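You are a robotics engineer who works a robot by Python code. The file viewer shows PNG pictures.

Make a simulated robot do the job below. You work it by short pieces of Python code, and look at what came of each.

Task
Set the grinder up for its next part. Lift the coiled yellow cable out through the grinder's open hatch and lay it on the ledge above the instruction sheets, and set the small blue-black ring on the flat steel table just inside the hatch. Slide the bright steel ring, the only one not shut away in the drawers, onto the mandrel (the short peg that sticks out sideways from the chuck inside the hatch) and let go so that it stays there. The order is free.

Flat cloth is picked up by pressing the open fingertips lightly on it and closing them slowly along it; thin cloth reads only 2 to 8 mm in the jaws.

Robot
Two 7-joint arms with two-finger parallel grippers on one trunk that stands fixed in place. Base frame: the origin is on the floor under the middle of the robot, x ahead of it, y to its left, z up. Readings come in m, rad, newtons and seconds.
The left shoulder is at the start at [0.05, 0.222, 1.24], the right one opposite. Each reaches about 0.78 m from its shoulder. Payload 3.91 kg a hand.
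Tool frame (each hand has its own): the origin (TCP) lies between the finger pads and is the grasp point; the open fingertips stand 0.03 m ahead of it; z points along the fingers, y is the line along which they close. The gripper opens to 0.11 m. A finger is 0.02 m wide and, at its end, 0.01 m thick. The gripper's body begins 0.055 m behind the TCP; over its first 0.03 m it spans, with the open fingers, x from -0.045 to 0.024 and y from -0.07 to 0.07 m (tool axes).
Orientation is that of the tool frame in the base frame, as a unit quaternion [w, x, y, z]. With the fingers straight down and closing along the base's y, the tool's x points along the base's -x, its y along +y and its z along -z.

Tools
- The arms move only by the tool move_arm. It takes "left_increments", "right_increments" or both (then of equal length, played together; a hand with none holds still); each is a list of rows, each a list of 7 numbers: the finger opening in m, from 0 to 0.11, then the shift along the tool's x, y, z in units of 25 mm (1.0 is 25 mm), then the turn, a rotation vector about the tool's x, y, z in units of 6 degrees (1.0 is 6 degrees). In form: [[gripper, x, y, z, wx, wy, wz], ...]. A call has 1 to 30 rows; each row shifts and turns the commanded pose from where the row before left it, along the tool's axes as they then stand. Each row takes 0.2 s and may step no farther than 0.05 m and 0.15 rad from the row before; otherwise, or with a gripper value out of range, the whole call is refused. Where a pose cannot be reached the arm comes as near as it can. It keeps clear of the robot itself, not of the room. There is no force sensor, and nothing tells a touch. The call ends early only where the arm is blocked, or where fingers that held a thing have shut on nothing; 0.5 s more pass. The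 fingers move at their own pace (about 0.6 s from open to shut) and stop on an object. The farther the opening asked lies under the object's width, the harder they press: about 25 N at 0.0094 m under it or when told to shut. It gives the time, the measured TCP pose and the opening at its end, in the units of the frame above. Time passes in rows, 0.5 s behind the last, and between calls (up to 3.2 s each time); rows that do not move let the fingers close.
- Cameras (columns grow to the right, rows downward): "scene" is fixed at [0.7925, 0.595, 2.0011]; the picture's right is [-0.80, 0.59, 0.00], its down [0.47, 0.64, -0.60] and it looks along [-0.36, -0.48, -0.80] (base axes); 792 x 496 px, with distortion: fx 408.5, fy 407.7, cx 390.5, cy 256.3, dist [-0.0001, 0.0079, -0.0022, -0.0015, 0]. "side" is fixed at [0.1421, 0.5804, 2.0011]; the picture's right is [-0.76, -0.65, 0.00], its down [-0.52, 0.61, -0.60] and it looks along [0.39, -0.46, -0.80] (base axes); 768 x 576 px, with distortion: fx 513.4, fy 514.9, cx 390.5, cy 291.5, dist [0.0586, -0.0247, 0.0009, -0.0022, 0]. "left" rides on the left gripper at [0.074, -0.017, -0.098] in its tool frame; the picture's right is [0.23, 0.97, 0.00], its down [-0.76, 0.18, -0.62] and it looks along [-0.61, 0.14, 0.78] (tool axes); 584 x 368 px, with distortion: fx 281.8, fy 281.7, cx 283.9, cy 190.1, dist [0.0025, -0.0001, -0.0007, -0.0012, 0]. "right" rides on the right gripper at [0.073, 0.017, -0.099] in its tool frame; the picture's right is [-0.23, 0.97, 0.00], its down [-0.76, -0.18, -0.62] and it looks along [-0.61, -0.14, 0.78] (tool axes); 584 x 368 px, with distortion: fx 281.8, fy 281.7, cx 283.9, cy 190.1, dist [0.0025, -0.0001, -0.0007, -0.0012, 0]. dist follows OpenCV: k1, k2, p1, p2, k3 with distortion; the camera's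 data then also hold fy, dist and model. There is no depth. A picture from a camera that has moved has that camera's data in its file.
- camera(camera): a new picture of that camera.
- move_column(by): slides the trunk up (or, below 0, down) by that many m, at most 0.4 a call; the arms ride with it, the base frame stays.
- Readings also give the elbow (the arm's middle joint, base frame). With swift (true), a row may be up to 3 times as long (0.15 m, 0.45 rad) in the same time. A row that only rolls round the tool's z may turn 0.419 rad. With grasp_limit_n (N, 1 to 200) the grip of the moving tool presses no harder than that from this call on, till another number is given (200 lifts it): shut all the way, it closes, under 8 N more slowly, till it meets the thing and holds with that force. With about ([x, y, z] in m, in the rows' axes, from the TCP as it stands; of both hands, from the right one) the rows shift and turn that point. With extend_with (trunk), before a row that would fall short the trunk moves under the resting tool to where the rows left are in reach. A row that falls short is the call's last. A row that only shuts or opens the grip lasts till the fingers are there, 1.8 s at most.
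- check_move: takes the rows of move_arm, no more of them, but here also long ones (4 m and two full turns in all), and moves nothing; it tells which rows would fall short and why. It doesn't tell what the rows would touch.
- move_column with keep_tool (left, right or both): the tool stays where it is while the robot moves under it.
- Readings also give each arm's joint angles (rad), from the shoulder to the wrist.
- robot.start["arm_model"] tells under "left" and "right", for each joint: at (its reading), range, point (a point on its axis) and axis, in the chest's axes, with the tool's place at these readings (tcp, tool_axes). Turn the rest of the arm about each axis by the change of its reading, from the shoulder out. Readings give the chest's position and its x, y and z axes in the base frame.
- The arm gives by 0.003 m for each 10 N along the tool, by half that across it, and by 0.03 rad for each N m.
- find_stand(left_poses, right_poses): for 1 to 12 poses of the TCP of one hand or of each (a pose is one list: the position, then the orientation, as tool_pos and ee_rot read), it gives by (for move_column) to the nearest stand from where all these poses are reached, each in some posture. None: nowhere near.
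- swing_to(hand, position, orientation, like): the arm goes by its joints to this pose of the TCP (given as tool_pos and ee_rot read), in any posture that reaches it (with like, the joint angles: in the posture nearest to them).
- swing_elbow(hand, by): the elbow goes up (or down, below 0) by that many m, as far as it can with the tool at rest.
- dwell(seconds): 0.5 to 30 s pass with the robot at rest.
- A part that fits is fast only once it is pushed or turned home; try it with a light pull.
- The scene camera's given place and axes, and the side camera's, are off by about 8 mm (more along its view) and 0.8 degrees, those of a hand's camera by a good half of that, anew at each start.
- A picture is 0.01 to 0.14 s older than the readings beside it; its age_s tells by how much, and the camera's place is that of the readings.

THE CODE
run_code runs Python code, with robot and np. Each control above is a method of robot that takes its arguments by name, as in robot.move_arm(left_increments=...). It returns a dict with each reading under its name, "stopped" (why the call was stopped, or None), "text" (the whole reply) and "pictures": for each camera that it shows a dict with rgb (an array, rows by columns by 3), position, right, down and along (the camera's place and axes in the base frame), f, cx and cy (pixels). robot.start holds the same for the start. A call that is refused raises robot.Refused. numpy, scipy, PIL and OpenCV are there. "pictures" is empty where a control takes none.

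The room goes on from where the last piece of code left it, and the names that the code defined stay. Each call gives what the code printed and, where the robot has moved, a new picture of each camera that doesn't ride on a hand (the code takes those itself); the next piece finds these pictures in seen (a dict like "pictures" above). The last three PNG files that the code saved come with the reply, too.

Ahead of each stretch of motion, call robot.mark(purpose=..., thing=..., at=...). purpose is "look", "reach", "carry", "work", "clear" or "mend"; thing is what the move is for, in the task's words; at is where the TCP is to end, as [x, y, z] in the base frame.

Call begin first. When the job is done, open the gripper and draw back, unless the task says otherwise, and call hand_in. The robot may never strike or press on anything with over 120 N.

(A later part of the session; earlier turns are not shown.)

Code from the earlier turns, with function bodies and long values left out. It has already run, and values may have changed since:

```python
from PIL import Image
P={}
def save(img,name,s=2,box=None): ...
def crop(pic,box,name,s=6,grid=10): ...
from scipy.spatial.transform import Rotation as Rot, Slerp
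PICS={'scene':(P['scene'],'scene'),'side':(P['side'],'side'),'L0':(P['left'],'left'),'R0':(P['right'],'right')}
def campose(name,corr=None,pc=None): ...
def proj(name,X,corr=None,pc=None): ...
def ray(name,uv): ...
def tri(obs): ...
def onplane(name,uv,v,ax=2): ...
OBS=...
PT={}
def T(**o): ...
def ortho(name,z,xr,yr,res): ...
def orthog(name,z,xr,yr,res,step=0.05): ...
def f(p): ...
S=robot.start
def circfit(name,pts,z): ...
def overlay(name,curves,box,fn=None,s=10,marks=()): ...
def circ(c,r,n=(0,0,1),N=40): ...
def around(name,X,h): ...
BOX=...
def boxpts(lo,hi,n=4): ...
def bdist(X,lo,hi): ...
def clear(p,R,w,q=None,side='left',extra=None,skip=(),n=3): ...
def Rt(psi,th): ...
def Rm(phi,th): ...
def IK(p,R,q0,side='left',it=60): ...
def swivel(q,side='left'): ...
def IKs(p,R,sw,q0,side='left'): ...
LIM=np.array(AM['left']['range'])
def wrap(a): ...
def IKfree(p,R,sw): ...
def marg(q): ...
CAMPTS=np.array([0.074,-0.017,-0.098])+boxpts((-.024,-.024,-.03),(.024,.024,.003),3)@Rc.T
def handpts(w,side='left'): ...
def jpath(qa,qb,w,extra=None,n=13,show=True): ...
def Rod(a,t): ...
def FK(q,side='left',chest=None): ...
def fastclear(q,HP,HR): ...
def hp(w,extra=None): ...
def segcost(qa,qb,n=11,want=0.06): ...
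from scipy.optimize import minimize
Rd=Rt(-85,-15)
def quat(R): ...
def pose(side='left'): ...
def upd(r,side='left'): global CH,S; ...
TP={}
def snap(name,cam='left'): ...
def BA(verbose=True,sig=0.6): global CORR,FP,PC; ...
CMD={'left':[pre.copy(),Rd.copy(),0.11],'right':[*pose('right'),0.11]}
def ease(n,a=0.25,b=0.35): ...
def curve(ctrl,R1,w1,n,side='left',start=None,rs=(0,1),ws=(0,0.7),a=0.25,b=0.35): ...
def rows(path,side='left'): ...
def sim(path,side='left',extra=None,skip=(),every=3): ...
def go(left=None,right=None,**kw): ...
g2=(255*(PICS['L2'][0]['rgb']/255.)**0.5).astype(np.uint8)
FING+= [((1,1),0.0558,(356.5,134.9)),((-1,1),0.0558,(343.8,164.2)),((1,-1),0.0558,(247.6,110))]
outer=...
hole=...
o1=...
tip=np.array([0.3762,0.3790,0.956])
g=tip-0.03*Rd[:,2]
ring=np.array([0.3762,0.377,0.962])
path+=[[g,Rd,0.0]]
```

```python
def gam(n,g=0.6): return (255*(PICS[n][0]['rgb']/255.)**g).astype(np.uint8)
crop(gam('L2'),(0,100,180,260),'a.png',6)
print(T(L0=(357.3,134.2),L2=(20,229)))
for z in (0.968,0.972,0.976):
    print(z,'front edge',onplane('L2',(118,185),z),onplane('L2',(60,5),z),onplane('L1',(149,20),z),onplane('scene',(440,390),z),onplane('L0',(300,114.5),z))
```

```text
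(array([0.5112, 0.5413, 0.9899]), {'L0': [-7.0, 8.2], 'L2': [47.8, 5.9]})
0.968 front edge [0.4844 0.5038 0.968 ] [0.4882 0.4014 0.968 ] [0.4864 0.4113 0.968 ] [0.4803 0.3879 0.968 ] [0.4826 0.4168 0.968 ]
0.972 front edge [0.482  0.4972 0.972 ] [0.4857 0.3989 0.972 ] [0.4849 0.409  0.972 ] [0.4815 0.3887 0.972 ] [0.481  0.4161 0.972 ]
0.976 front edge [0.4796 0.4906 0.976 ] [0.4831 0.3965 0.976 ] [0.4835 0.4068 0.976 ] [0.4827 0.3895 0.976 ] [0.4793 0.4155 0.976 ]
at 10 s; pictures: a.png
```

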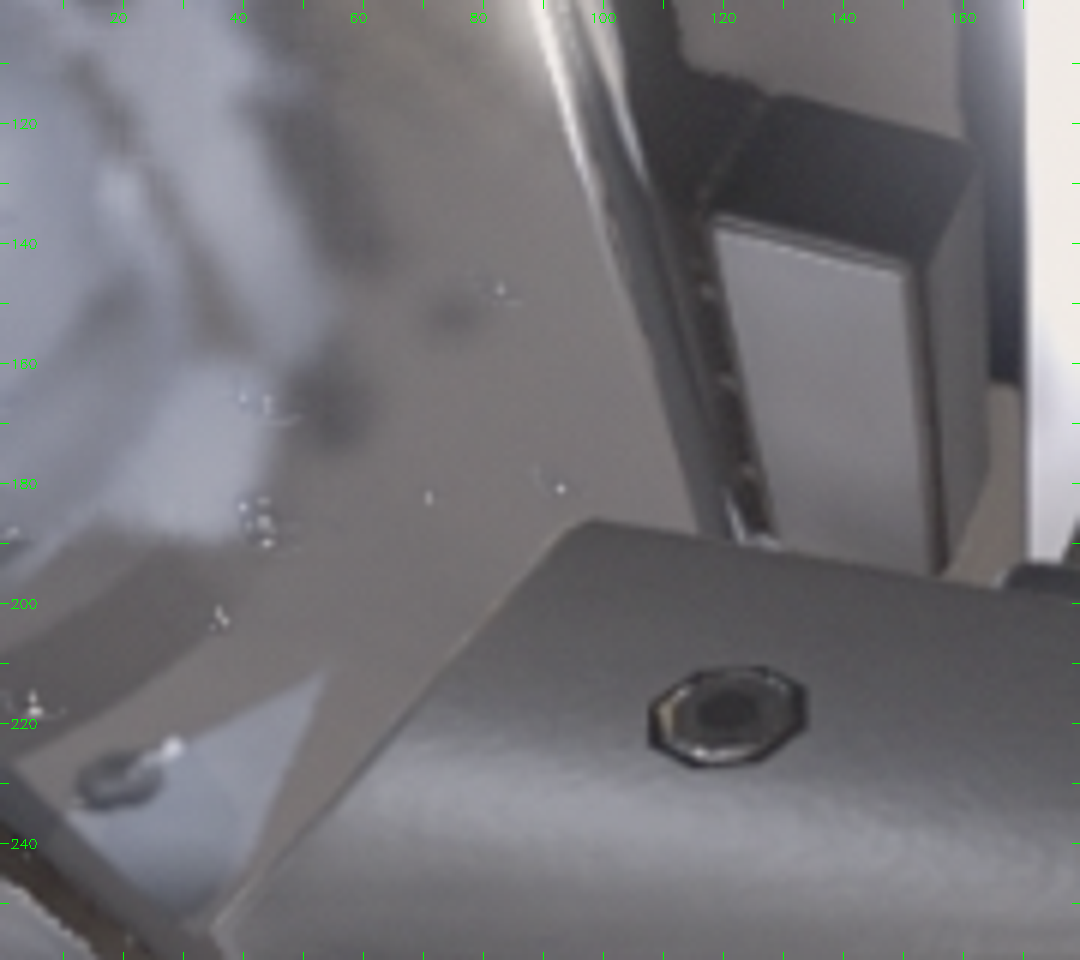

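```python
path=curve([[0.385,0.385,1.065],[0.49,0.452,1.085],[0.528,0.450,1.036]],None,None,13)
sim(path,skip=('f1','f2'))
robot.mark(purpose='carry',thing='small blue-black ring',at=[0.528,0.450,1.011])
r=go(path)
save(snap('L4')['rgb'],'a.png',2); print(proj('L4',PT['screw_mid']),proj('L4',PT['mtip']))
```

```text
0 [0.377 0.372 0.989] [ 2.17 -0.28  2.56  1.98  0.91  0.46 -2.49] 0.0 [(0.028, 'f1b', 'trayF'), (0.049, 'body', 'trayF')]
3 [0.398 0.389 1.033] [ 2.21 -0.3   2.45  1.9   0.82  0.63 -2.44] 0.0 [(0.059, 'upper', 'wall'), (0.068, 'fore', 'wall')]
6 [0.453 0.423 1.061] [ 2.13 -0.22  2.33  1.61  0.73  0.83 -2.35] 0.0 [(0.045, 'body', 'door'), (0.056, 'upper', 'wall')]
9 [0.511 0.448 1.051] [ 1.97 -0.1   2.28  1.25  0.69  0.96 -2.23] 0.0 [(0.021, 'body', 'door'), (0.039, 'neck', 'door')]
12 [0.528 0.45  1.036] [ 1.9  -0.06  2.28  1.14  0.69  0.99 -2.18] 0.0 [(0.018, 'body', 'door'), (0.036, 'neck', 'door')]
t 13.2 stopped None pos [0.5275, 0.4496, 1.0367] w 0.0331 q [1.878, -0.089, 2.22, 1.145, 0.771, 1.009, -2.218] elbow [0.338, 0.2121, 1.3199] chest [-0.0001, 0.0003, 1.2409]
left err mm [-0.5 -0.4  0.7] deg [ 0.05 -0.08 -0.02]
[ 509.7007 -121.1777] [-187.7644   63.7299]
at 13 s; pictures: scene, side, a.png
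```

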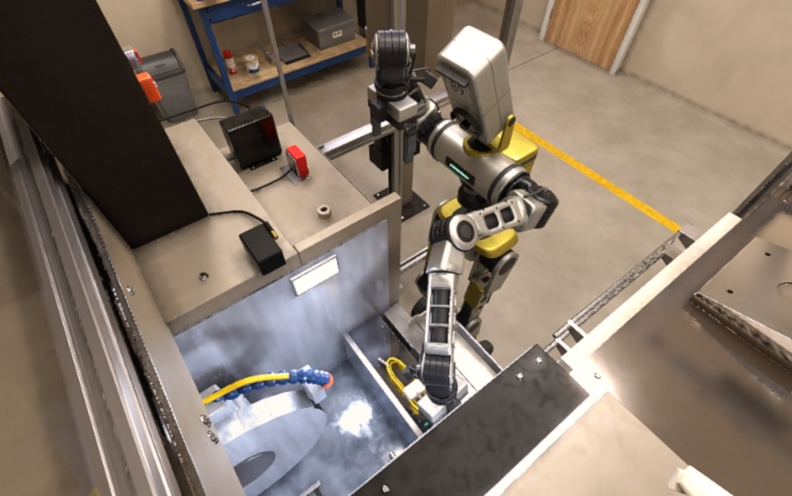

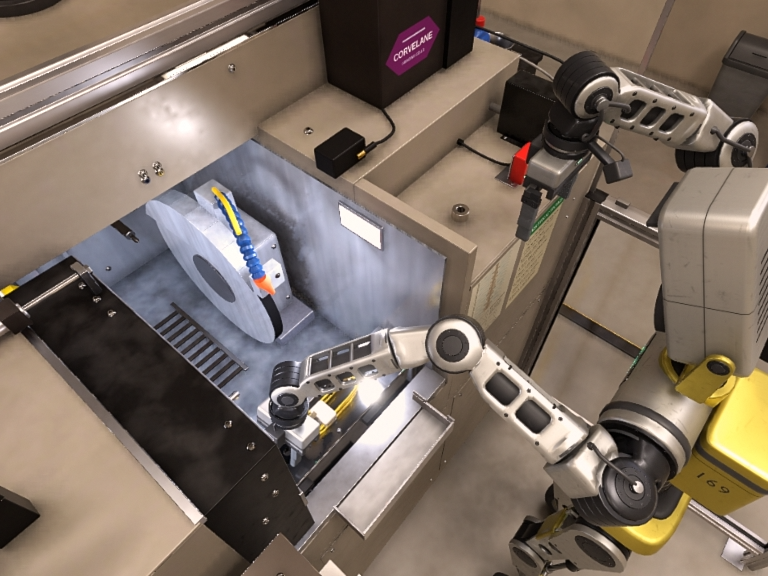

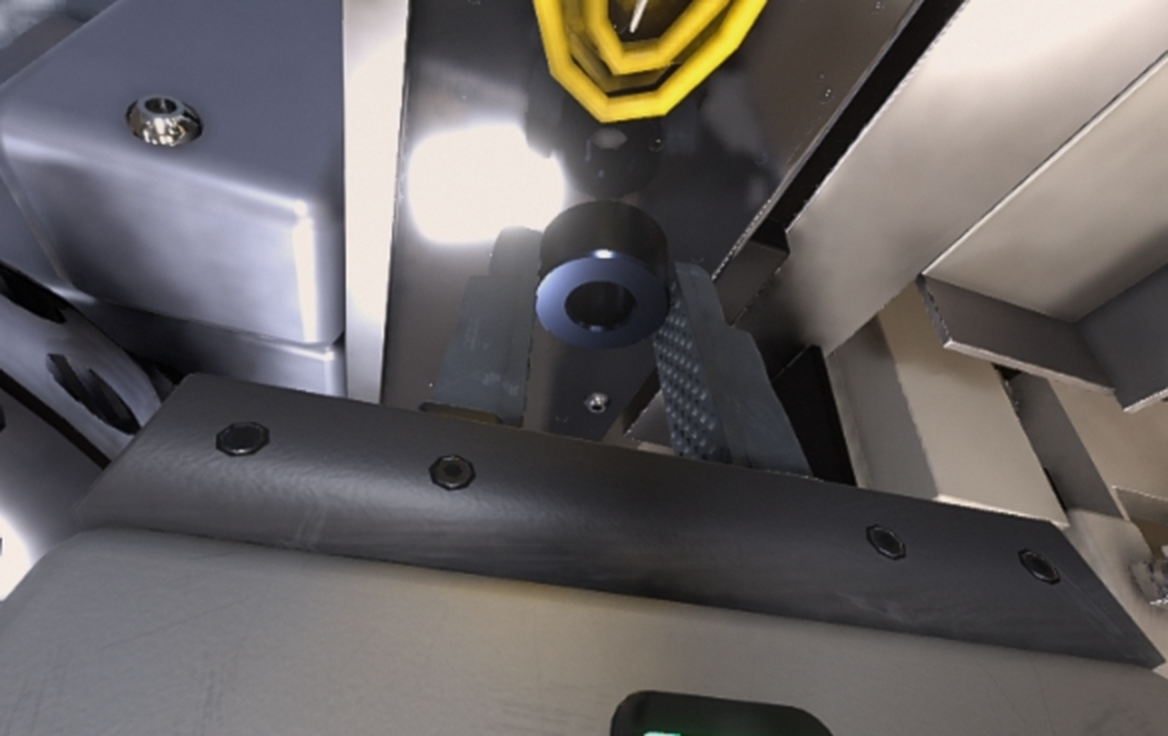

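```python
OBS['screw_l']={'L0':(357.3,134.2),'L4':(298,201)}
OBS['screw_h']={'L0':(305.7,180),'R0':(527,118.3),'L4':(81,58)}
OBS['trayLI']['L4']=(472.5,172); OBS['trayLO']['L4']=(563.5,205)
BA(['screw_l','screw_h','trayLI','trayLO','screw_mid','mtip','steel'])
p,R=TP['L4']
ptsR=[(537/2,300/2),(550/2,329/2),(600/2,347/2),(650/2,332/2),(669/2,295/2),(603/2,251/2)]
ptsR=[(a-.25,b-.25) for a,b in ptsR]
for z in (1.016,1.019,1.022): print(z,circfit('L4',ptsR,z))
c=np.r_[circfit('L4',ptsR,1.0185)[0][:2],1.0185]
keep=PICS['L4'][0]['rgb']; PICS['L4'][0]['rgb']=gam('L4',0.45)
overlay('L4',[circ(c,0.0168),circ(c-[0,0,.02],0.0168),circ([c[0],c[1],2*0.973-(c[2]-.02)],0.0168),circ([c[0],c[1],2*0.973-(c[2]-.02)],0.008)],(245,40,365,210),'a.png',s=7); PICS['L4'][0]['rgb']=keep
```

```text
screw_mid [0.4952 0.3508 0.9753] sd [1.2 1.1 2.6] {'scene': (-0.5, 0.2), 'side': (0.4, 0.2), 'L0': (-0.1, -0.0), 'R0': (0.3, 0.1)}
mtip [0.6794 0.4416 1.0485] sd [1.6 1.4 2.3] {'scene': (0.0, -0.2), 'side': (-0.3, -0.1), 'L0': (0.1, -0.1), 'R0': (-0.1, -0.0)}
steel [ 0.5156 -0.0521  1.2884] sd [2.3 2.1 2.8] {'scene': (-0.0, 0.0), 'side': (0.1, 0.1), 'R0': (0.0, 0.0)}
trayLO [0.3226 0.4629 0.9901] sd [0.9 0.8 1.1] {'side': (-0.2, -0.2), 'L0': (0.2, 0.6), 'L1': (0.8, -0.4), 'L4': (-0.2, 0.2)}
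trayLI [0.3992 0.4641 0.9819] sd [0.6 0.9 1.1] {'L1': (-0.1, 0.1), 'L2': (0.0, 0.1), 'side': (-0.1, 0.0), 'L4': (0.1, -0.2)}
screw_l [0.4953 0.5525 0.9762] sd [0.8 1.8 1.7] {'L0': (-0.0, -0.0), 'L4': (-0.0, 0.0)}
screw_h [0.6527 0.477  0.9696] sd [2.4 2.8 3.7] {'L0': (-0.0, 0.4), 'R0': (-0.3, 0.1), 'L4': (0.1, 0.1)}
left [-0.0077  0.0051  0.0006 -0.0025 -0.0006 -0.0044] FP [0.0094 0.0302] [-0.2 -0.  -0.5  0.2  0.3 -0.   0.4 -0.3 -0.4 -0.4 -0.8  0.1  1.2  0.5]
1.016 (array([0.5274, 0.4565, 0.0167]), array([-0.4,  0.3,  0.2, -0.3,  0.1,  0.2]))
1.019 (array([0.5283, 0.4536, 0.0162]), array([-0.4,  0.2,  0.2, -0.3,  0.1,  0.1]))
1.022 (array([0.5293, 0.4507, 0.0157]), array([-0.3,  0.2,  0.2, -0.3,  0.1,  0.1]))
at 13 s; pictures: a.png
```

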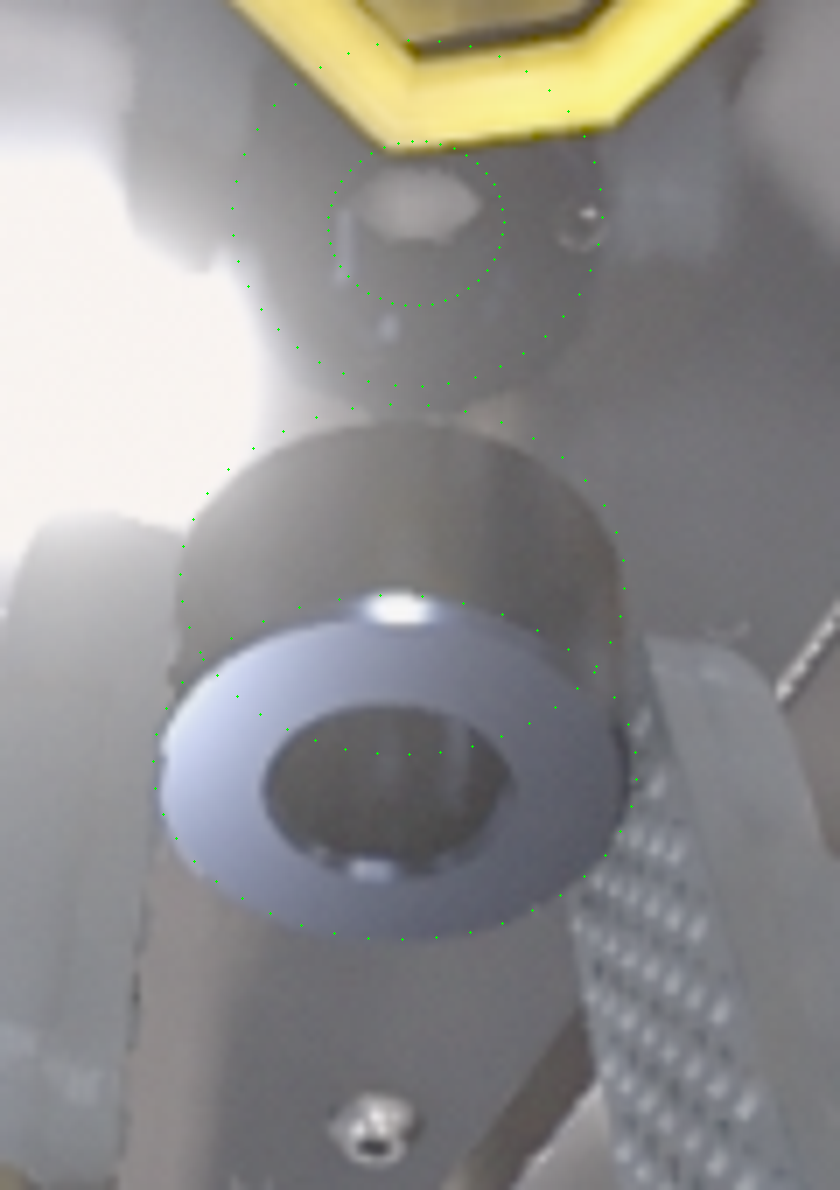

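```python
BOX['table']=((0.481,0.1,0.0),(0.602,0.6,0.973))
def handpts(w,side='left'):
    return {'f1':(boxpts((-.01,w/2,-.02),(.01,w/2+.011,.03),3),0),'f2':(boxpts((-.01,-w/2-.011,-.02),(.01,-w/2,.03),3),0),
     'f1b':(boxpts((-.015,w/2,-.06),(.015,w/2+.018,-.0),3),0),'f2b':(boxpts((-.015,-w/2-.018,-.06),(.015,-w/2,-.0),3),0),
     'body':(boxpts((-.026,-.07,-.11),(.026,.07,-.055),4),0),'conn':(boxpts((-.046,-.018,-.11),(-.024,.018,-.07),2),0),'cam':(CAMPTS*([1,1,1] if side=='left' else [1,-1,1]),0),
     'neck':(np.array([[0,0,z] for z in(-.12,-.15)]),0.046),'wrist':(np.array([[0,0,-.19]]),0.056)}
BL=np.array([b[0] for b in BOX.values()]);BH=np.array([b[1] for b in BOX.values()]); HP,HR=hp(0.056)
def seg(qa,qb,n=9,want=0.07,dm=0.16):
    o=[fastclear(qa+t*(qb-qa),HP,HR) for t in np.linspace(0,1,n)]
    c=np.array([x[0] for x in o]);p=np.array([x[1] for x in o]);W=np.array([x[3][5] for x in o])
    u=p[-1]-p[0]; s=np.clip((p-p[0])@u/(u@u),0,1); d=np.linalg.norm(p-p[0]-s[:,None]*u,axis=1)
    L=lambda X:np.linalg.norm(np.diff(X,axis=0),axis=1).sum()
    sink=np.maximum(min(p[0,2],p[-1,2])-p[:,2]-0.02,0)
    return L(p)+0.5*L(W)+300*(np.maximum(want-c,0)**2).sum()+200*(np.maximum(d-dm,0)**2).sum()+300*(sink**2).sum()
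def lin(qa,qb):
    a,b=FK(qa),FK(qb); return np.linalg.norm(a[0]-b[0])+0.5*np.linalg.norm(a[2][5]-b[2][5])+0.1*Rot.from_matrix(a[1].T@b[1]).magnitude()
qn=np.array(S['left_joint angles']); qr=IKfree(np.array([0.48,-0.045,1.39]),Rt(-10,42),40)[1]; print(qr)
B=[(a+0.12,b-0.12) for a,b in LIM]
B1=list(B);B1[2]=(2.0,2.3);B1[3]=(0.5,2);B1[5]=(0.3,1.8);B1[4]=(-1,1.5)
B2=list(B);B2[2]=(-2.3,-1.9);B2[3]=(0.5,2);B2[5]=(0.3,1.8);B2[4]=(-2.2,0)
BM=list(B);BM[3]=(0.3,2)
e1=[2.1,0.0,2.1,0.5,0.3,0.5,-1.8];m=[1.9,0,0,0.3,-0.4,-0.3,-0.5];e2=[2.3,0,-2.0,0.5,-1,0.5,0.8]
import time;t0=time.time()
s=minimize(lambda v:lin(qn,v[:7])+seg(v[:7],v[7:14])+seg(v[7:14],v[14:])+lin(v[14:],qr),e1+m+e2,bounds=B1+BM+B2,method='L-BFGS-B',options=dict(maxiter=40))
V=s.x.reshape(3,7); print(s.fun,np.round(V,2),time.time()-t0)
jpath(V[0],V[1],0.056,n=7);jpath(V[1],V[2],0.056,n=7)
B1[4]=(-1,2.6);B2[4]=(-2.7,0);B1[3]=B2[3]=(0.35,2)
s2=minimize(lambda v:lin(qn,v[:7])+seg(v[:7],v[7:],n=13)+lin(v[7:],qr),e1+e2,bounds=B1+B2,method='L-BFGS-B',options=dict(maxiter=40))
V2=s2.x.reshape(2,7); print(s2.fun,np.round(V2,2)); jpath(V2[0],V2[1],0.056,n=9)
```

```text
[ 2.5841  0.0731 -1.9364  1.319  -1.1455  1.2197  1.0008]
2.0906257872063487 [[ 2.02 -0.07  2.    0.5   0.49  0.3  -1.41]
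 [ 1.73  0.07  0.01  0.31 -0.61  0.13 -0.51]
 [ 2.19  0.11 -1.9   0.5  -1.06  0.3   0.46]] 25.15554928779602
  [0.75 0.41 1.43] [ 0.9  0.5 -0. ] el [0.32 0.22 1.36] (0.066, 'body', 'nozzle')
  [0.72 0.45 1.48] [0.8 0.6 0.2] el [0.32 0.23 1.36] (0.076, 'body', 'door')
  [0.71 0.44 1.54] [0.7 0.6 0.4] el [0.33 0.24 1.35] (0.092, 'upper', 'wall')
  [0.7  0.41 1.58] [0.7 0.5 0.6] el [0.33 0.24 1.34] (0.094, 'upper', 'wall')
  [0.72 0.36 1.59] [0.7 0.3 0.6] el [0.33 0.24 1.33] (0.095, 'upper', 'wall')
  [0.74 0.31 1.57] [0.8 0.1 0.6] el [0.34 0.24 1.32] (0.095, 'upper', 'wall')
  [0.76 0.26 1.52] [ 0.8 -0.   0.5] el [0.34 0.24 1.31] (0.076, 'wrist', 'nozzle')
min (0.066, 'body', 'nozzle') dev 0.136 sink 0
  [0.76 0.26 1.52] [ 0.8 -0.   0.5] el [0.34 0.24 1.31] (0.076, 'wrist', 'nozzle')
  [0.74 0.21 1.58] [ 0.8 -0.2  0.6] el [0.33 0.24 1.33] (0.075, 'body', 'bbox')
  [0.72 0.15 1.61] [ 0.8 -0.3  0.6] el [0.33 0.24 1.35] (0.069, 'body', 'bbox')
  [0.7  0.1  1.61] [ 0.8 -0.4  0.5] el [0.32 0.23 1.36] (0.071, 'body', 'bbox')
  [0.7  0.07 1.6 ] [ 0.8 -0.5  0.4] el [0.31 0.23 1.38] (0.07, 'fore', 'wall')
  [0.7  0.06 1.58] [ 0.8 -0.5  0.2] el [0.31 0.23 1.39] (0.07, 'body', 'bbox')
  [0.72 0.08 1.56] [ 0.9 -0.4  0.1] el [0.3  0.24 1.41] (0.07, 'conn', 'bbox')
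min (0.069, 'body', 'bbox') dev 0.065 sink 0
6.836290022500122 [[ 1.38 -0.15  2.01  0.54  0.07  0.45 -1.76]
 [ 2.44  0.21 -1.95  0.41 -1.3   0.37  0.8 ]]
  [0.71 0.4  0.98] [ 0.6  0.7 -0.5] el [0.34 0.19 1.18] (-0.002, 'cam', 'lip')
  [0.74 0.45 1.23] [0.7 0.7 0.1] el [0.35 0.21 1.22] (0.004, 'f1', 'door')
  [0.72 0.42 1.46] [0.6 0.6 0.6] el [0.35 0.22 1.27] (0.034, 'cam', 'nozzle')
  [0.66 0.32 1.64] [0.5 0.2 0.9] el [0.34 0.23 1.32] (0.08, 'upper', 'wall')
  [0.61 0.21 1.73] [ 0.4 -0.2  0.9] el [0.32 0.23 1.36] (0.089, 'fore', 'wall')
  [0.59 0.11 1.74] [ 0.5 -0.5  0.7] el [0.31 0.24 1.39] (0.099, 'fore', 'wall')
  [0.6  0.08 1.73] [ 0.6 -0.6  0.5] el [0.29 0.24 1.42] (0.118, 'fore', 'wall')
  [0.63 0.11 1.71] [ 0.8 -0.4  0.4] el [0.27 0.25 1.44] (0.143, 'fore', 'wall')
  [0.64 0.21 1.72] [ 0.9 -0.1  0.3] el [0.25 0.27 1.46] (0.177, 'fore', 'wall')
min (-0.002, 'cam', 'lip') dev 0.151 sink 0
at 13 s; pictures: none, as the robot has not moved
```

```python
print('fit1',T(side=(143,176),scene=(212,437)),'fit2',T(side=(157,168),scene=(205,420)),'screw',T(side=(231,68),scene=(130,290)))
print('tower',T(side=(383,108),scene=(208,214)),T(side=(327,83),scene=(133,248)))
print('black box',T(side=(497,131),scene=(241.5,169)),T(side=(506,82),scene=(226,131)))
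place=CMD['left'][0]-[0,0,0.0245]
pl=curve([place],None,None,5)+[[place,Rd,0.056]]
E1=np.array([2.2,-0.1,2.0,0.58,0.5,0.55,-1.45]); pE,RE,_,_=FK(E1); print(pE,RE[:,2])
up=curve([place+[0,-0.012,0.13],[0.52,0.33,1.18],[0.60,0.35,1.36],pE],RE,None,28,start=[place,Rd,0.056],rs=(0.12,1),a=0.3,b=0.25)
sim(pl+up,every=3)
rr=np.array(rows(pl+up)); print(np.linalg.norm(rr[:,1:4],axis=1).max()*.025,np.linalg.norm(rr[:,4:],axis=1).max()*6)
pR=np.array([0.31,-0.29,1.452]); rp=curve([pR],None,None,28,side='right'); sim(rp,'right',every=7)
```

```text
fit1 (array([0.9065, 0.3396, 1.4124]), {'side': [0.2, -0.2], 'scene': [0.2, 0.3]}) fit2 (array([0.9056, 0.3126, 1.4128]), {'side': [0.2, -0.3], 'scene': [0.2, 0.3]}) screw (array([0.9057, 0.1202, 1.5078]), {'side': [0.1, -0.4], 'scene': [0.3, 0.4]})
tower (array([ 0.7509, -0.097 ,  1.3836]), {'side': [-0.3, 0.6], 'scene': [-0.3, -0.5]}) (array([ 0.9009, -0.0917,  1.384 ]), {'side': [0.3, -0.8], 'scene': [0.5, 0.8]})
black box (array([ 0.608 , -0.3264,  1.2686]), {'side': [0.2, -0.4], 'scene': [0.2, 0.3]}) (array([ 0.6097, -0.3294,  1.387 ]), {'side': [0.4, -0.9], 'scene': [0.4, 0.7]})
[0.6891 0.4312 1.4863] [ 0.7679  0.62   -0.1609]
0 [0.528 0.45  1.033] [ 1.87 -0.09  2.22  1.14  0.77  1.01 -2.21] 0.0 [(0.026, 'conn', 'door'), (0.029, 'f1', 'table')]
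3 [0.528 0.45  1.013] [ 1.83 -0.08  2.23  1.13  0.78  0.98 -2.21] 0.0 [(0.009, 'f1', 'table'), (0.009, 'f2', 'table')]
6 [0.528 0.45  1.013] [ 1.83 -0.08  2.23  1.13  0.78  0.98 -2.21] 0.0 [(0.008, 'f1', 'table'), (0.008, 'f2', 'table')]
9 [0.528 0.446 1.036] [ 1.88 -0.1   2.22  1.15  0.77  1.01 -2.21] 0.0 [(0.029, 'conn', 'door'), (0.032, 'f1', 'table')]
12 [0.528 0.43  1.086] [ 1.99 -0.17  2.2   1.22  0.76  1.05 -2.21] 0.0 [(0.046, 'conn', 'door'), (0.052, 'f2', 'door')]
15 [0.535 0.399 1.155] [ 2.16 -0.34  2.19  1.42  0.83  0.92 -2.21] 0.0 [(0.049, 'fore', 'wall'), (0.051, 'upper', 'wall')]
18 [0.554 0.375 1.227] [ 2.35 -0.4   2.3   1.46  0.7   0.78 -2.05] 0.0 [(0.057, 'fore', 'wall'), (0.088, 'body', 'nozzle')]
21 [0.584 0.37  1.301] [ 2.44 -0.4   2.33  1.38  0.59  0.68 -1.89] 0.0 [(0.068, 'fore', 'wall'), (0.079, 'f2b', 'nozzle')]
24 [0.618 0.381 1.371] [ 2.41 -0.37  2.24  1.21  0.6   0.61 -1.8 ] 0.0 [(0.075, 'fore', 'wall'), (0.098, 'f1', 'door')]
27 [0.655 0.403 1.435] [ 2.32 -0.28  2.12  0.96  0.59  0.55 -1.68] 0.0 [(0.077, 'f1', 'door'), (0.081, 'fore', 'wall')]
30 [0.68  0.424 1.474] [ 2.23 -0.16  2.01  0.71  0.57  0.54 -1.54] 0.0 [(0.084, 'f1', 'door'), (0.085, 'upper', 'wall')]
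33 [0.689 0.431 1.486] [ 2.19 -0.1   1.96  0.58  0.56  0.56 -1.47] 0.0 [(0.091, 'f1', 'door'), (0.091, 'upper', 'wall')]
0.026384729369968586 4.300237381257561
0 [ 0.342 -0.008  1.452] [ 2.67  0.03 -1.91  0.94 -0.5   2.01 -2.17] 0.0 [(0.062, 'f1', 'wall'), (0.081, 'f1b', 'wall')]
7 [ 0.335 -0.072  1.452] [ 2.72  0.23 -1.92  1.14 -0.53  2.   -2.2 ] 0.0 [(0.105, 'f1', 'wall'), (0.113, 'f1b', 'wall')]
14 [ 0.323 -0.173  1.452] [ 2.89  0.45 -2.16  1.32 -0.51  2.01 -2.4 ] 0.0 [(0.157, 'f2', 'red'), (0.16, 'f2b', 'black')]
21 [ 0.313 -0.263  1.452] [ 2.97  0.64 -2.29  1.4  -0.62  2.01 -2.55] 0.0228 [(0.157, 'f2b', 'black'), (0.159, 'conn', 'black')]
27 [ 0.31  -0.29   1.452] [ 2.97  0.69 -2.31  1.41 -0.67  2.01 -2.59] 0.0343 [(0.159, 'conn', 'black'), (0.16, 'f2b', 'black')]
at 13 s; pictures: none, as the robot has not moved
```

```python
BOX['back']=((0.895,-0.5,1.3),(1.1,0.9,2.0))
E1=np.array([2.2,-0.1,2.0,0.58,0.2,0.45,-1.15]); pE,RE,_,_=FK(E1); print(pE,RE[:,2])
up=curve([place+[0,-0.012,0.13],[0.55,0.39,1.2],[0.60,0.40,1.36],pE],RE,None,22,start=[place,Rd,0.056],rs=(0.15,1),a=0.3,b=0.25)
sim(pl+up,every=3)
RR=Rot.from_rotvec([0,-np.radians(16),0]).as_matrix()@CMD['right'][1]
pR=np.array([0.385,-0.285,1.45]); rp=[list(CMD['right'])]*6+curve([pR],RR,None,22,side='right'); sim(rp,'right',every=7)
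print(robot.check_move(left_increments=rows(pl+up),right_increments=rows(rp,'right'))['text'])
```

```text
[0.6822 0.4429 1.5165] [ 0.7319  0.6814 -0.0021]
0 [0.528 0.45  1.033] [ 1.87 -0.09  2.22  1.14  0.77  1.01 -2.21] 0.0 [(0.026, 'conn', 'door'), (0.029, 'f1', 'table')]
3 [0.528 0.45  1.013] [ 1.83 -0.08  2.23  1.13  0.78  0.98 -2.21] 0.0 [(0.009, 'f1', 'table'), (0.009, 'f2', 'table')]
6 [0.528 0.45  1.014] [ 1.83 -0.08  2.23  1.13  0.78  0.98 -2.21] 0.0 [(0.009, 'f1', 'table'), (0.009, 'f2', 'table')]
9 [0.529 0.445 1.052] [ 1.9  -0.11  2.21  1.15  0.76  1.04 -2.21] 0.0 [(0.031, 'conn', 'door'), (0.038, 'f2', 'door')]
12 [0.538 0.428 1.134] [ 2.07 -0.22  2.17  1.26  0.77  1.02 -2.2 ] 0.0 [(0.052, 'upper', 'wall'), (0.053, 'conn', 'door')]
15 [0.563 0.412 1.231] [ 2.22 -0.36  2.12  1.36  0.85  0.86 -2.15] 0.0 [(0.056, 'fore', 'wall'), (0.064, 'upper', 'wall')]
18 [0.597 0.41  1.326] [ 2.29 -0.4   2.07  1.3   0.86  0.7  -2.03] 0.0 [(0.061, 'fore', 'wall'), (0.067, 'f2', 'door')]
21 [0.635 0.421 1.419] [ 2.25 -0.36  1.93  1.1   0.87  0.55 -1.85] 0.0 [(0.055, 'f1', 'door'), (0.063, 'fore', 'wall')]
24 [0.67  0.437 1.493] [ 2.13 -0.22  1.71  0.77  0.84  0.49 -1.56] 0.0 [(0.064, 'upper', 'wall'), (0.07, 'fore', 'wall')]
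27 [0.682 0.443 1.517] [ 2.09 -0.13  1.59  0.58  0.8   0.51 -1.38] 0.0 [(0.077, 'upper', 'wall'), (0.085, 'fore', 'wall')]
0 [ 0.342 -0.007  1.452] [ 2.67  0.02 -1.91  0.94 -0.5   2.01 -2.17] 0.0 [(0.062, 'f1', 'wall'), (0.081, 'f1b', 'wall')]
7 [ 0.343 -0.013  1.452] [ 2.68  0.05 -1.91  0.96 -0.51  2.   -2.18] 0.0 [(0.063, 'f1', 'wall'), (0.081, 'f1b', 'wall')]
14 [ 0.36  -0.12   1.451] [ 2.74  0.35 -1.97  1.22 -0.66  1.94 -2.3 ] 0.0 [(0.126, 'f2', 'red'), (0.138, 'f1', 'wall')]
21 [ 0.379 -0.243  1.45 ] [ 2.79  0.64 -2.03  1.33 -0.88  1.93 -2.51] 0.0 [(0.088, 'f2', 'black'), (0.094, 'f2b', 'black')]
27 [ 0.385 -0.285  1.45 ] [ 2.8   0.73 -2.05  1.32 -0.96  1.93 -2.6 ] 0.0 [(0.08, 'f2', 'black'), (0.088, 'f2b', 'black')]
every row is in reach
at 13 s; pictures: scene, side
```

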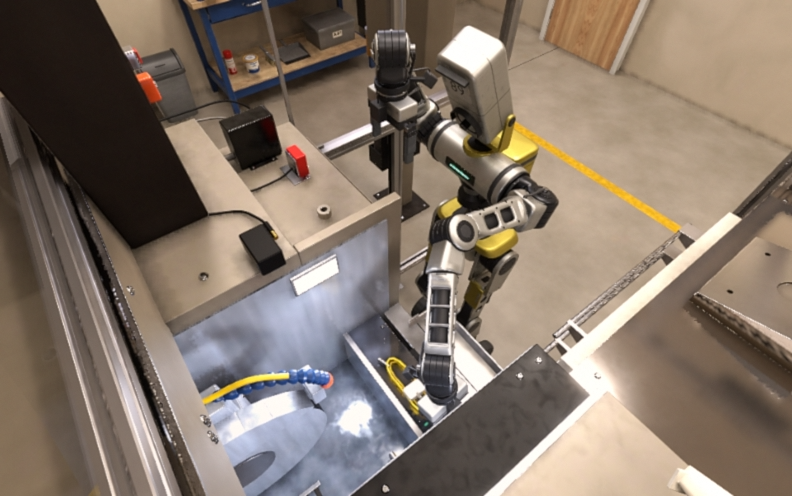

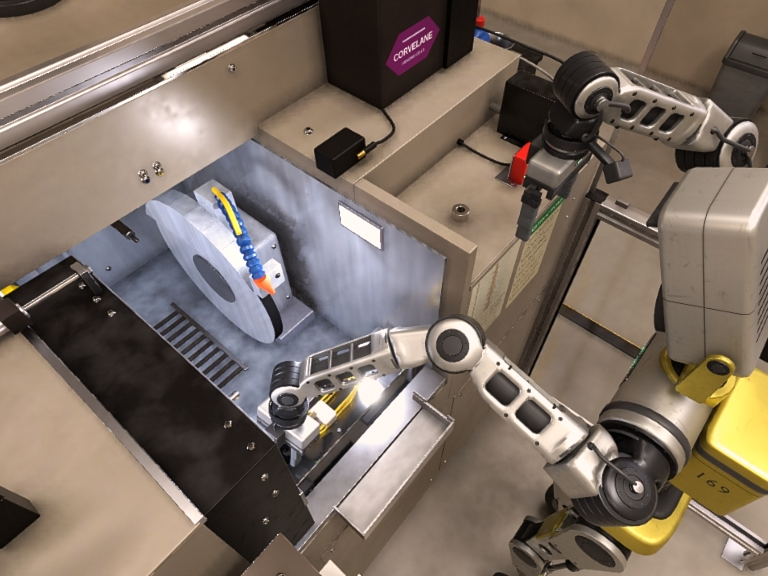

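```python
r=go(pl[:5]); snap('L5')
if not r['stopped']:
    robot.mark(purpose='clear',thing='small blue-black ring',at=pE.tolist())
    r=go(pl[5:]+up,rp[5:]); print(r['right_joint angles'],r['right_elbow'])
Image.fromarray(gam('L5')).resize((1168,736)).save('a.png')
save(snap('R1','right')['rgb'],'b.png',2)
```

```text
t 14.5 stopped None pos [0.5274, 0.4506, 1.0126] w 0.0331 q [1.833, -0.079, 2.236, 1.131, 0.785, 0.972, -2.211] elbow [0.3428, 0.2169, 1.3049] chest [-0.0003, 0.0002, 1.2409]
left err mm [-0.6  0.6  1.1] deg [ 0.14 -0.15 -0.11]
t 21.2 stopped None pos [0.6838, 0.4555, 1.5111] w 0.0559 q [1.819, 0.03, 0.485, 0.592, 1.976, 0.812, -1.487] elbow [0.336, 0.2409, 1.333] chest [0.0006, 0.0097, 1.2408]
left err mm [ 1.6 12.6 -5.4] deg [-0.23 -0.01 -0.09]
right err mm [ 0.9 13.3  2.3] deg [-0.87  0.02  0.32]
[2.773, 0.726, -1.997, 1.314, -0.981, 1.958, -2.59] [0.1418, -0.4063, 1.4571]
at 21 s; pictures: scene, side, a.png, b.png
```

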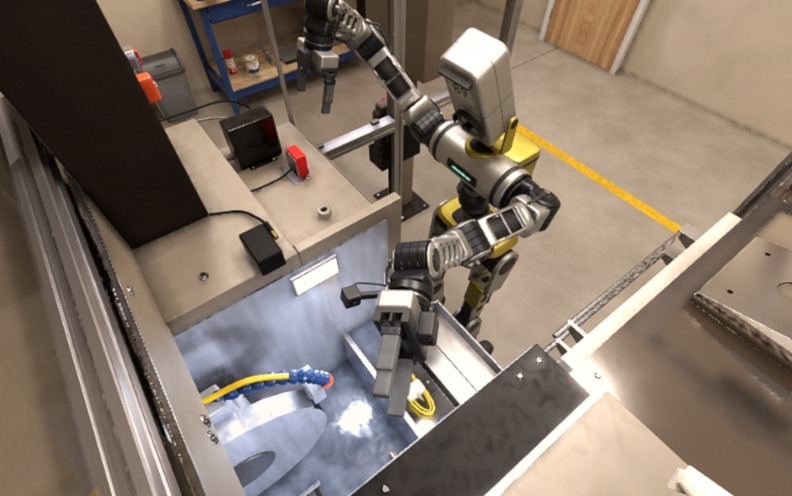

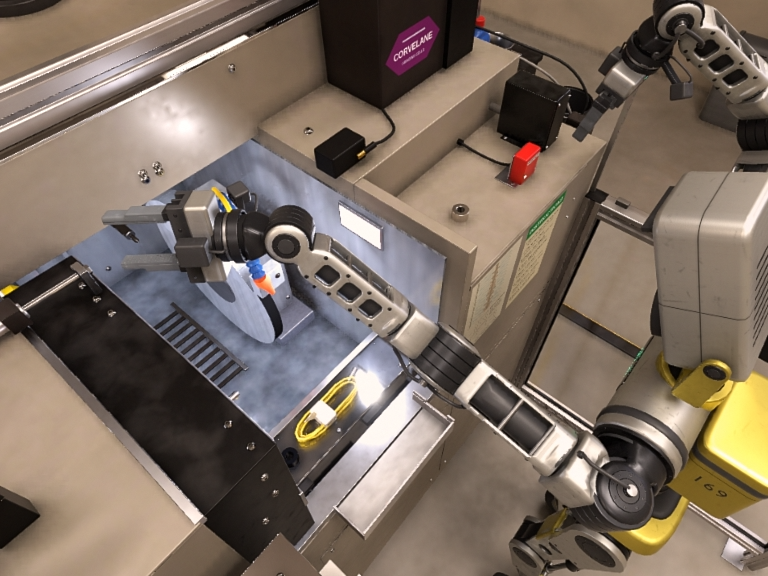

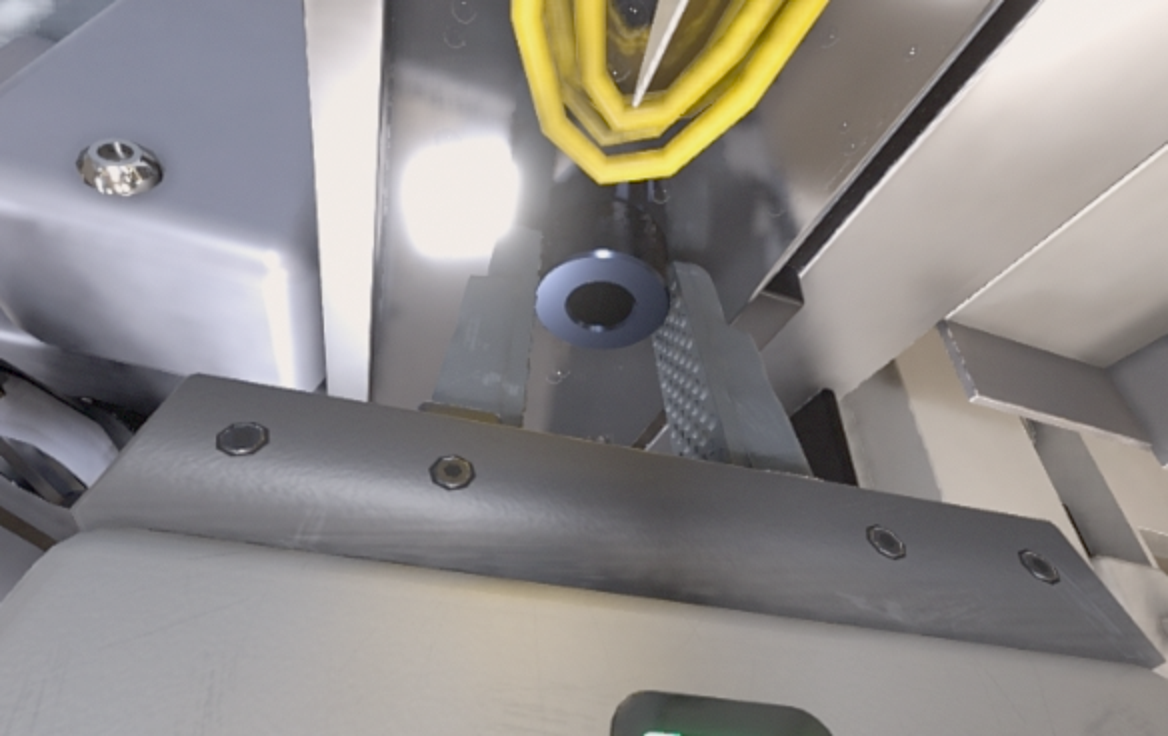

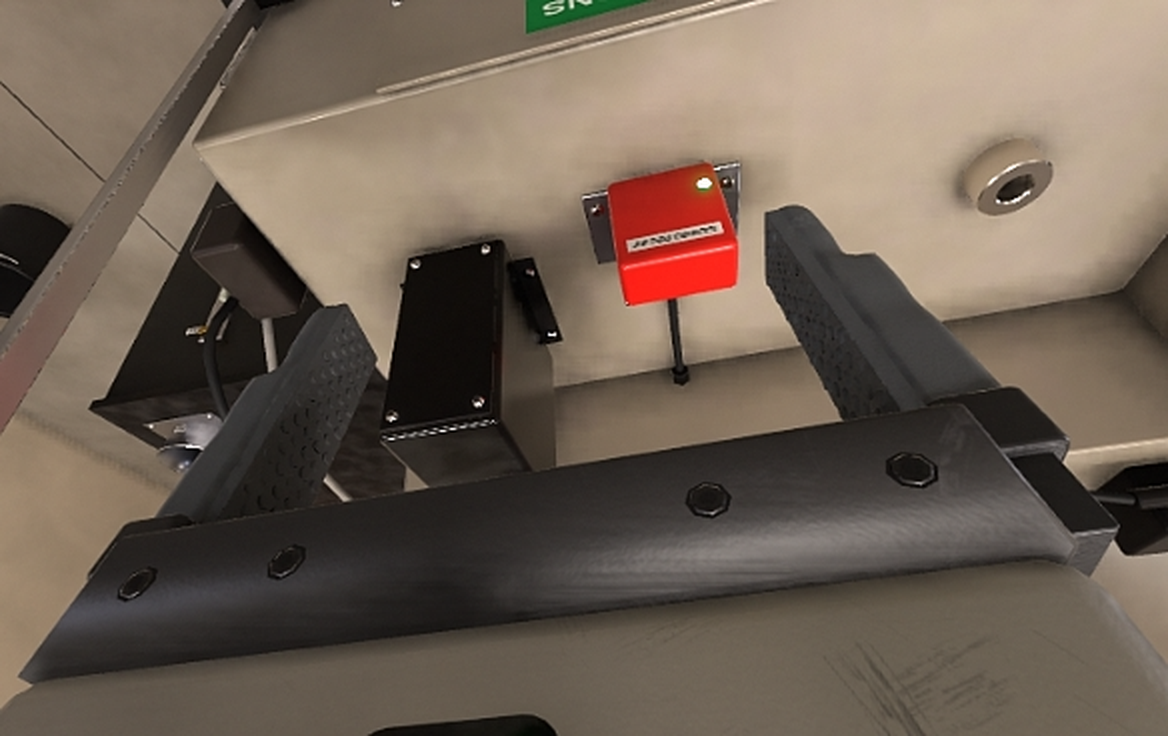

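```python
print(r['text'])
a=snap('side3','side')['rgb']; b=snap('scene3','scene')['rgb']
crop(a,(200,200,700,576),'a.png',3,20)
d=np.abs(b.astype(int)-P['scene']['rgb']).astype(np.uint8)
Image.fromarray(np.hstack([P['scene']['rgb'][10:380,370:600],b[10:380,370:600],d[10:380,370:600]])).resize((1380,740)).save('b.png')
print(proj('R1',PT['steel']))
```

```text
time_s: 21.2
left_tool_pos: [0.6838, 0.4555, 1.5111]
left_ee_rot: [0.678, -0.607, 0.366, -0.195]
left_grip_width: 0.0559
left_joint angles: [1.819, 0.03, 0.485, 0.592, 1.976, 0.812, -1.487]
left_elbow: [0.336, 0.2409, 1.333]
right_tool_pos: [0.3859, -0.2717, 1.4523]
right_ee_rot: [0.139, -0.003, 0.99, -0.006]
right_grip_width: 0.1099
right_joint angles: [2.773, 0.726, -1.997, 1.314, -0.981, 1.958, -2.59]
right_elbow: [0.1418, -0.4063, 1.4571]
left joints allow a turn about the tool's z of: [1.571, -4.538]
right joints allow a turn about the tool's z of: [5.585, -0.349]
trunk travel left (down, up): [-0.482, 0.0]
chest position: [0.0006, 0.0097, 1.2408]
chest axes: [[1.0, 0.0, -0.001], [0.0, 1.0, -0.0087], [0.001, 0.0087, 1.0]]
[505.5554  92.4834]
at 21 s; pictures: a.png, b.png
```

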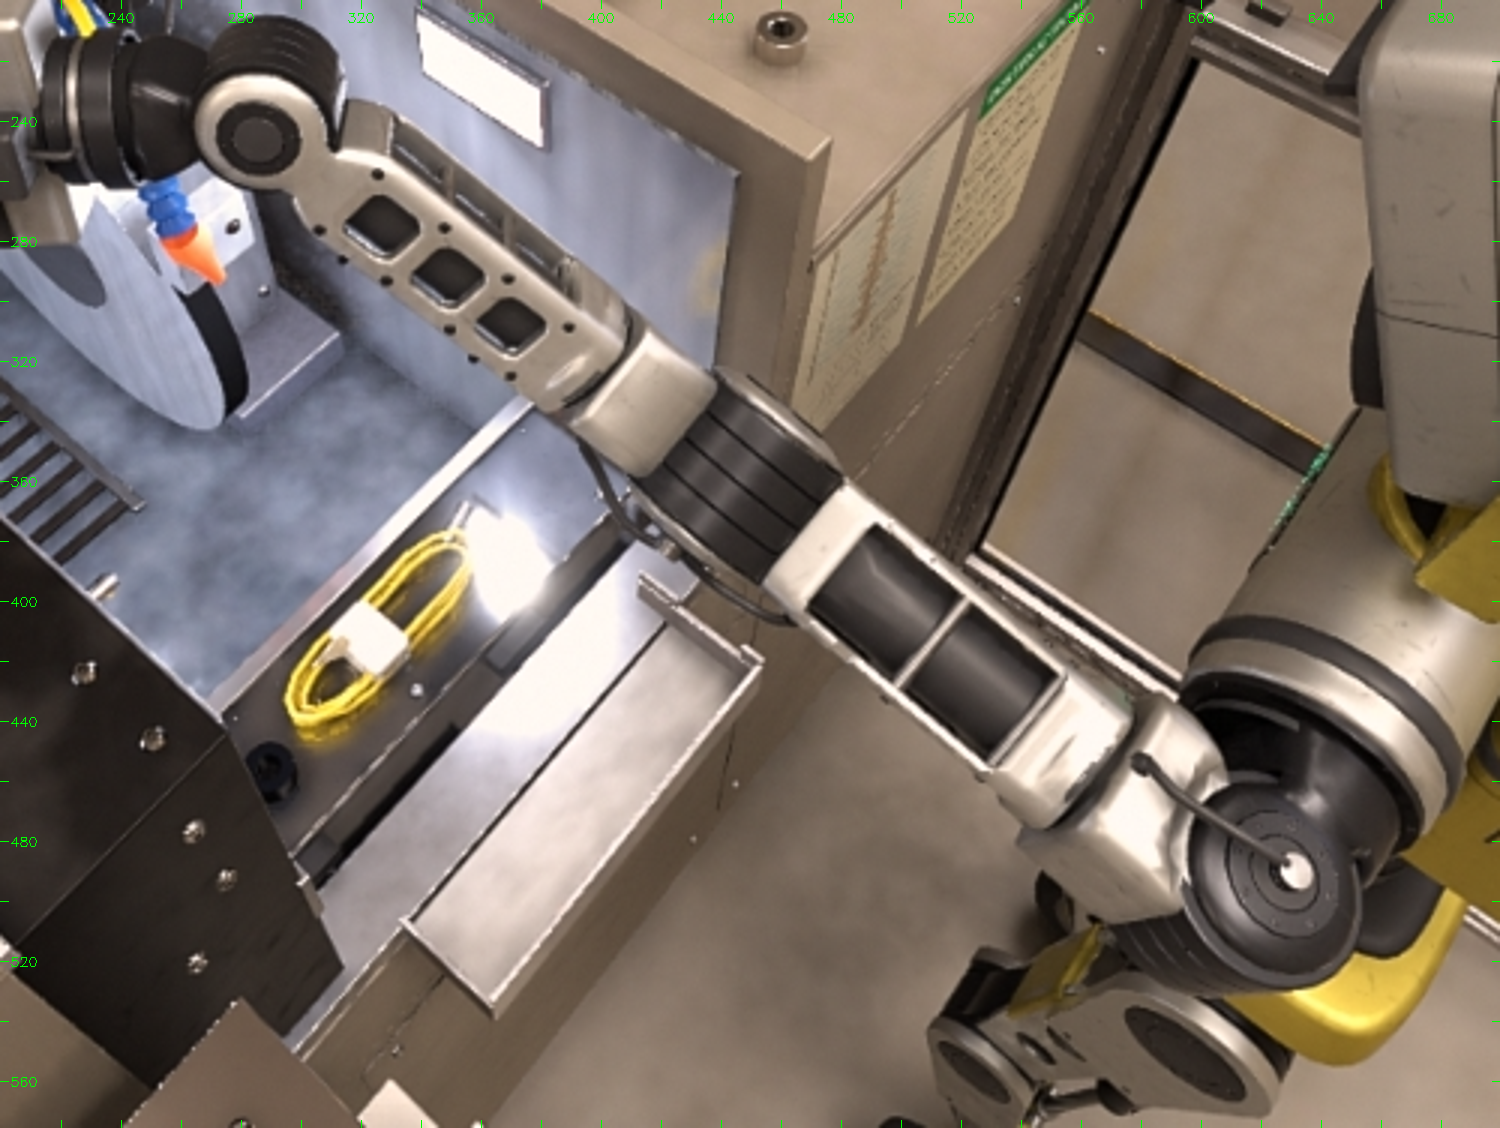

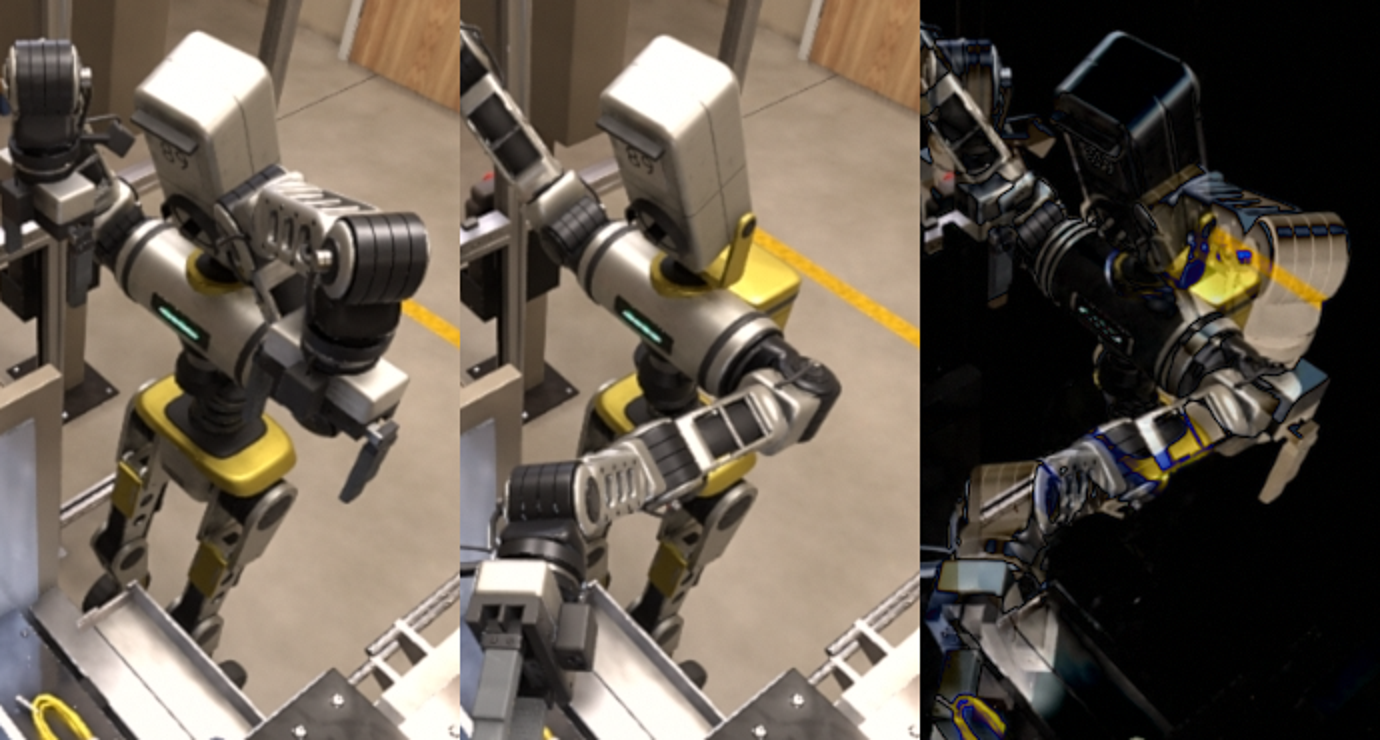

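```python
print(PICS['R1'][0]['position'],snap('R2','right')['position'])
qn=np.array(S['left_joint angles'])
best=[]
for fam in (0,1):
  for z in (1.39,1.44,1.48):
    for sw in (25,40):
        qr=IKfree(np.array([0.48,-0.045,z]),Rt(-10,42),sw)[fam]
        print(fam,z,sw,np.round(qr,2),end=' '); jpath(qn,qr,0.056,show=False)
```

```text
[ 0.286  -0.2542  1.5275] [ 0.286  -0.2542  1.5275]
0 1.39 25 [ 2.71 -0.02 -2.13  1.29  2.23 -1.09 -2.22] min (0.053, 'body', 'wall') dev 0.463 sink 0
0 1.39 40 [ 2.57  0.05 -1.92  1.29  1.99 -1.23 -2.13] min (0.053, 'body', 'wall') dev 0.444 sink 0
0 1.44 25 [ 2.72 -0.06 -2.12  1.08  2.3  -1.23 -2.35] min (0.089, 'f2b', 'wall') dev 0.409 sink 0
0 1.44 40 [ 2.6  -0.01 -1.89  1.08  2.06 -1.34 -2.27] min (0.089, 'f2b', 'wall') dev 0.397 sink 0
0 1.48 25 [ 2.7  -0.13 -2.11  0.85  2.34 -1.36 -2.46] min (0.095, 'upper', 'wall') dev 0.354 sink 0
0 1.48 40 [ 2.61 -0.08 -1.88  0.85  2.1  -1.45 -2.4 ] min (0.096, 'upper', 'wall') dev 0.348 sink 0
1 1.39 25 [ 2.71 -0.02 -2.13  1.29 -0.91  1.09  0.92] min (0.053, 'body', 'wall') dev 0.511 sink 0
1 1.39 40 [ 2.57  0.05 -1.92  1.29 -1.15  1.23  1.01] min (0.053, 'body', 'wall') dev 0.494 sink 0
1 1.44 25 [ 2.72 -0.06 -2.12  1.08 -0.84  1.23  0.79] min (0.088, 'f2b', 'wall') dev 0.469 sink 0
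1 1.44 40 [ 2.6  -0.01 -1.89  1.08 -1.08  1.34  0.87] min (0.088, 'f2b', 'wall') dev 0.457 sink 0
1 1.48 25 [ 2.7  -0.13 -2.11  0.85 -0.8   1.36  0.68] min (0.095, 'upper', 'wall') dev 0.423 sink 0.003
1 1.48 40 [ 2.61 -0.08 -1.88  0.85 -1.05  1.45  0.74] min (0.096, 'upper', 'wall') dev 0.416 sink 0
at 21 s; pictures: none, as the robot has not moved
```

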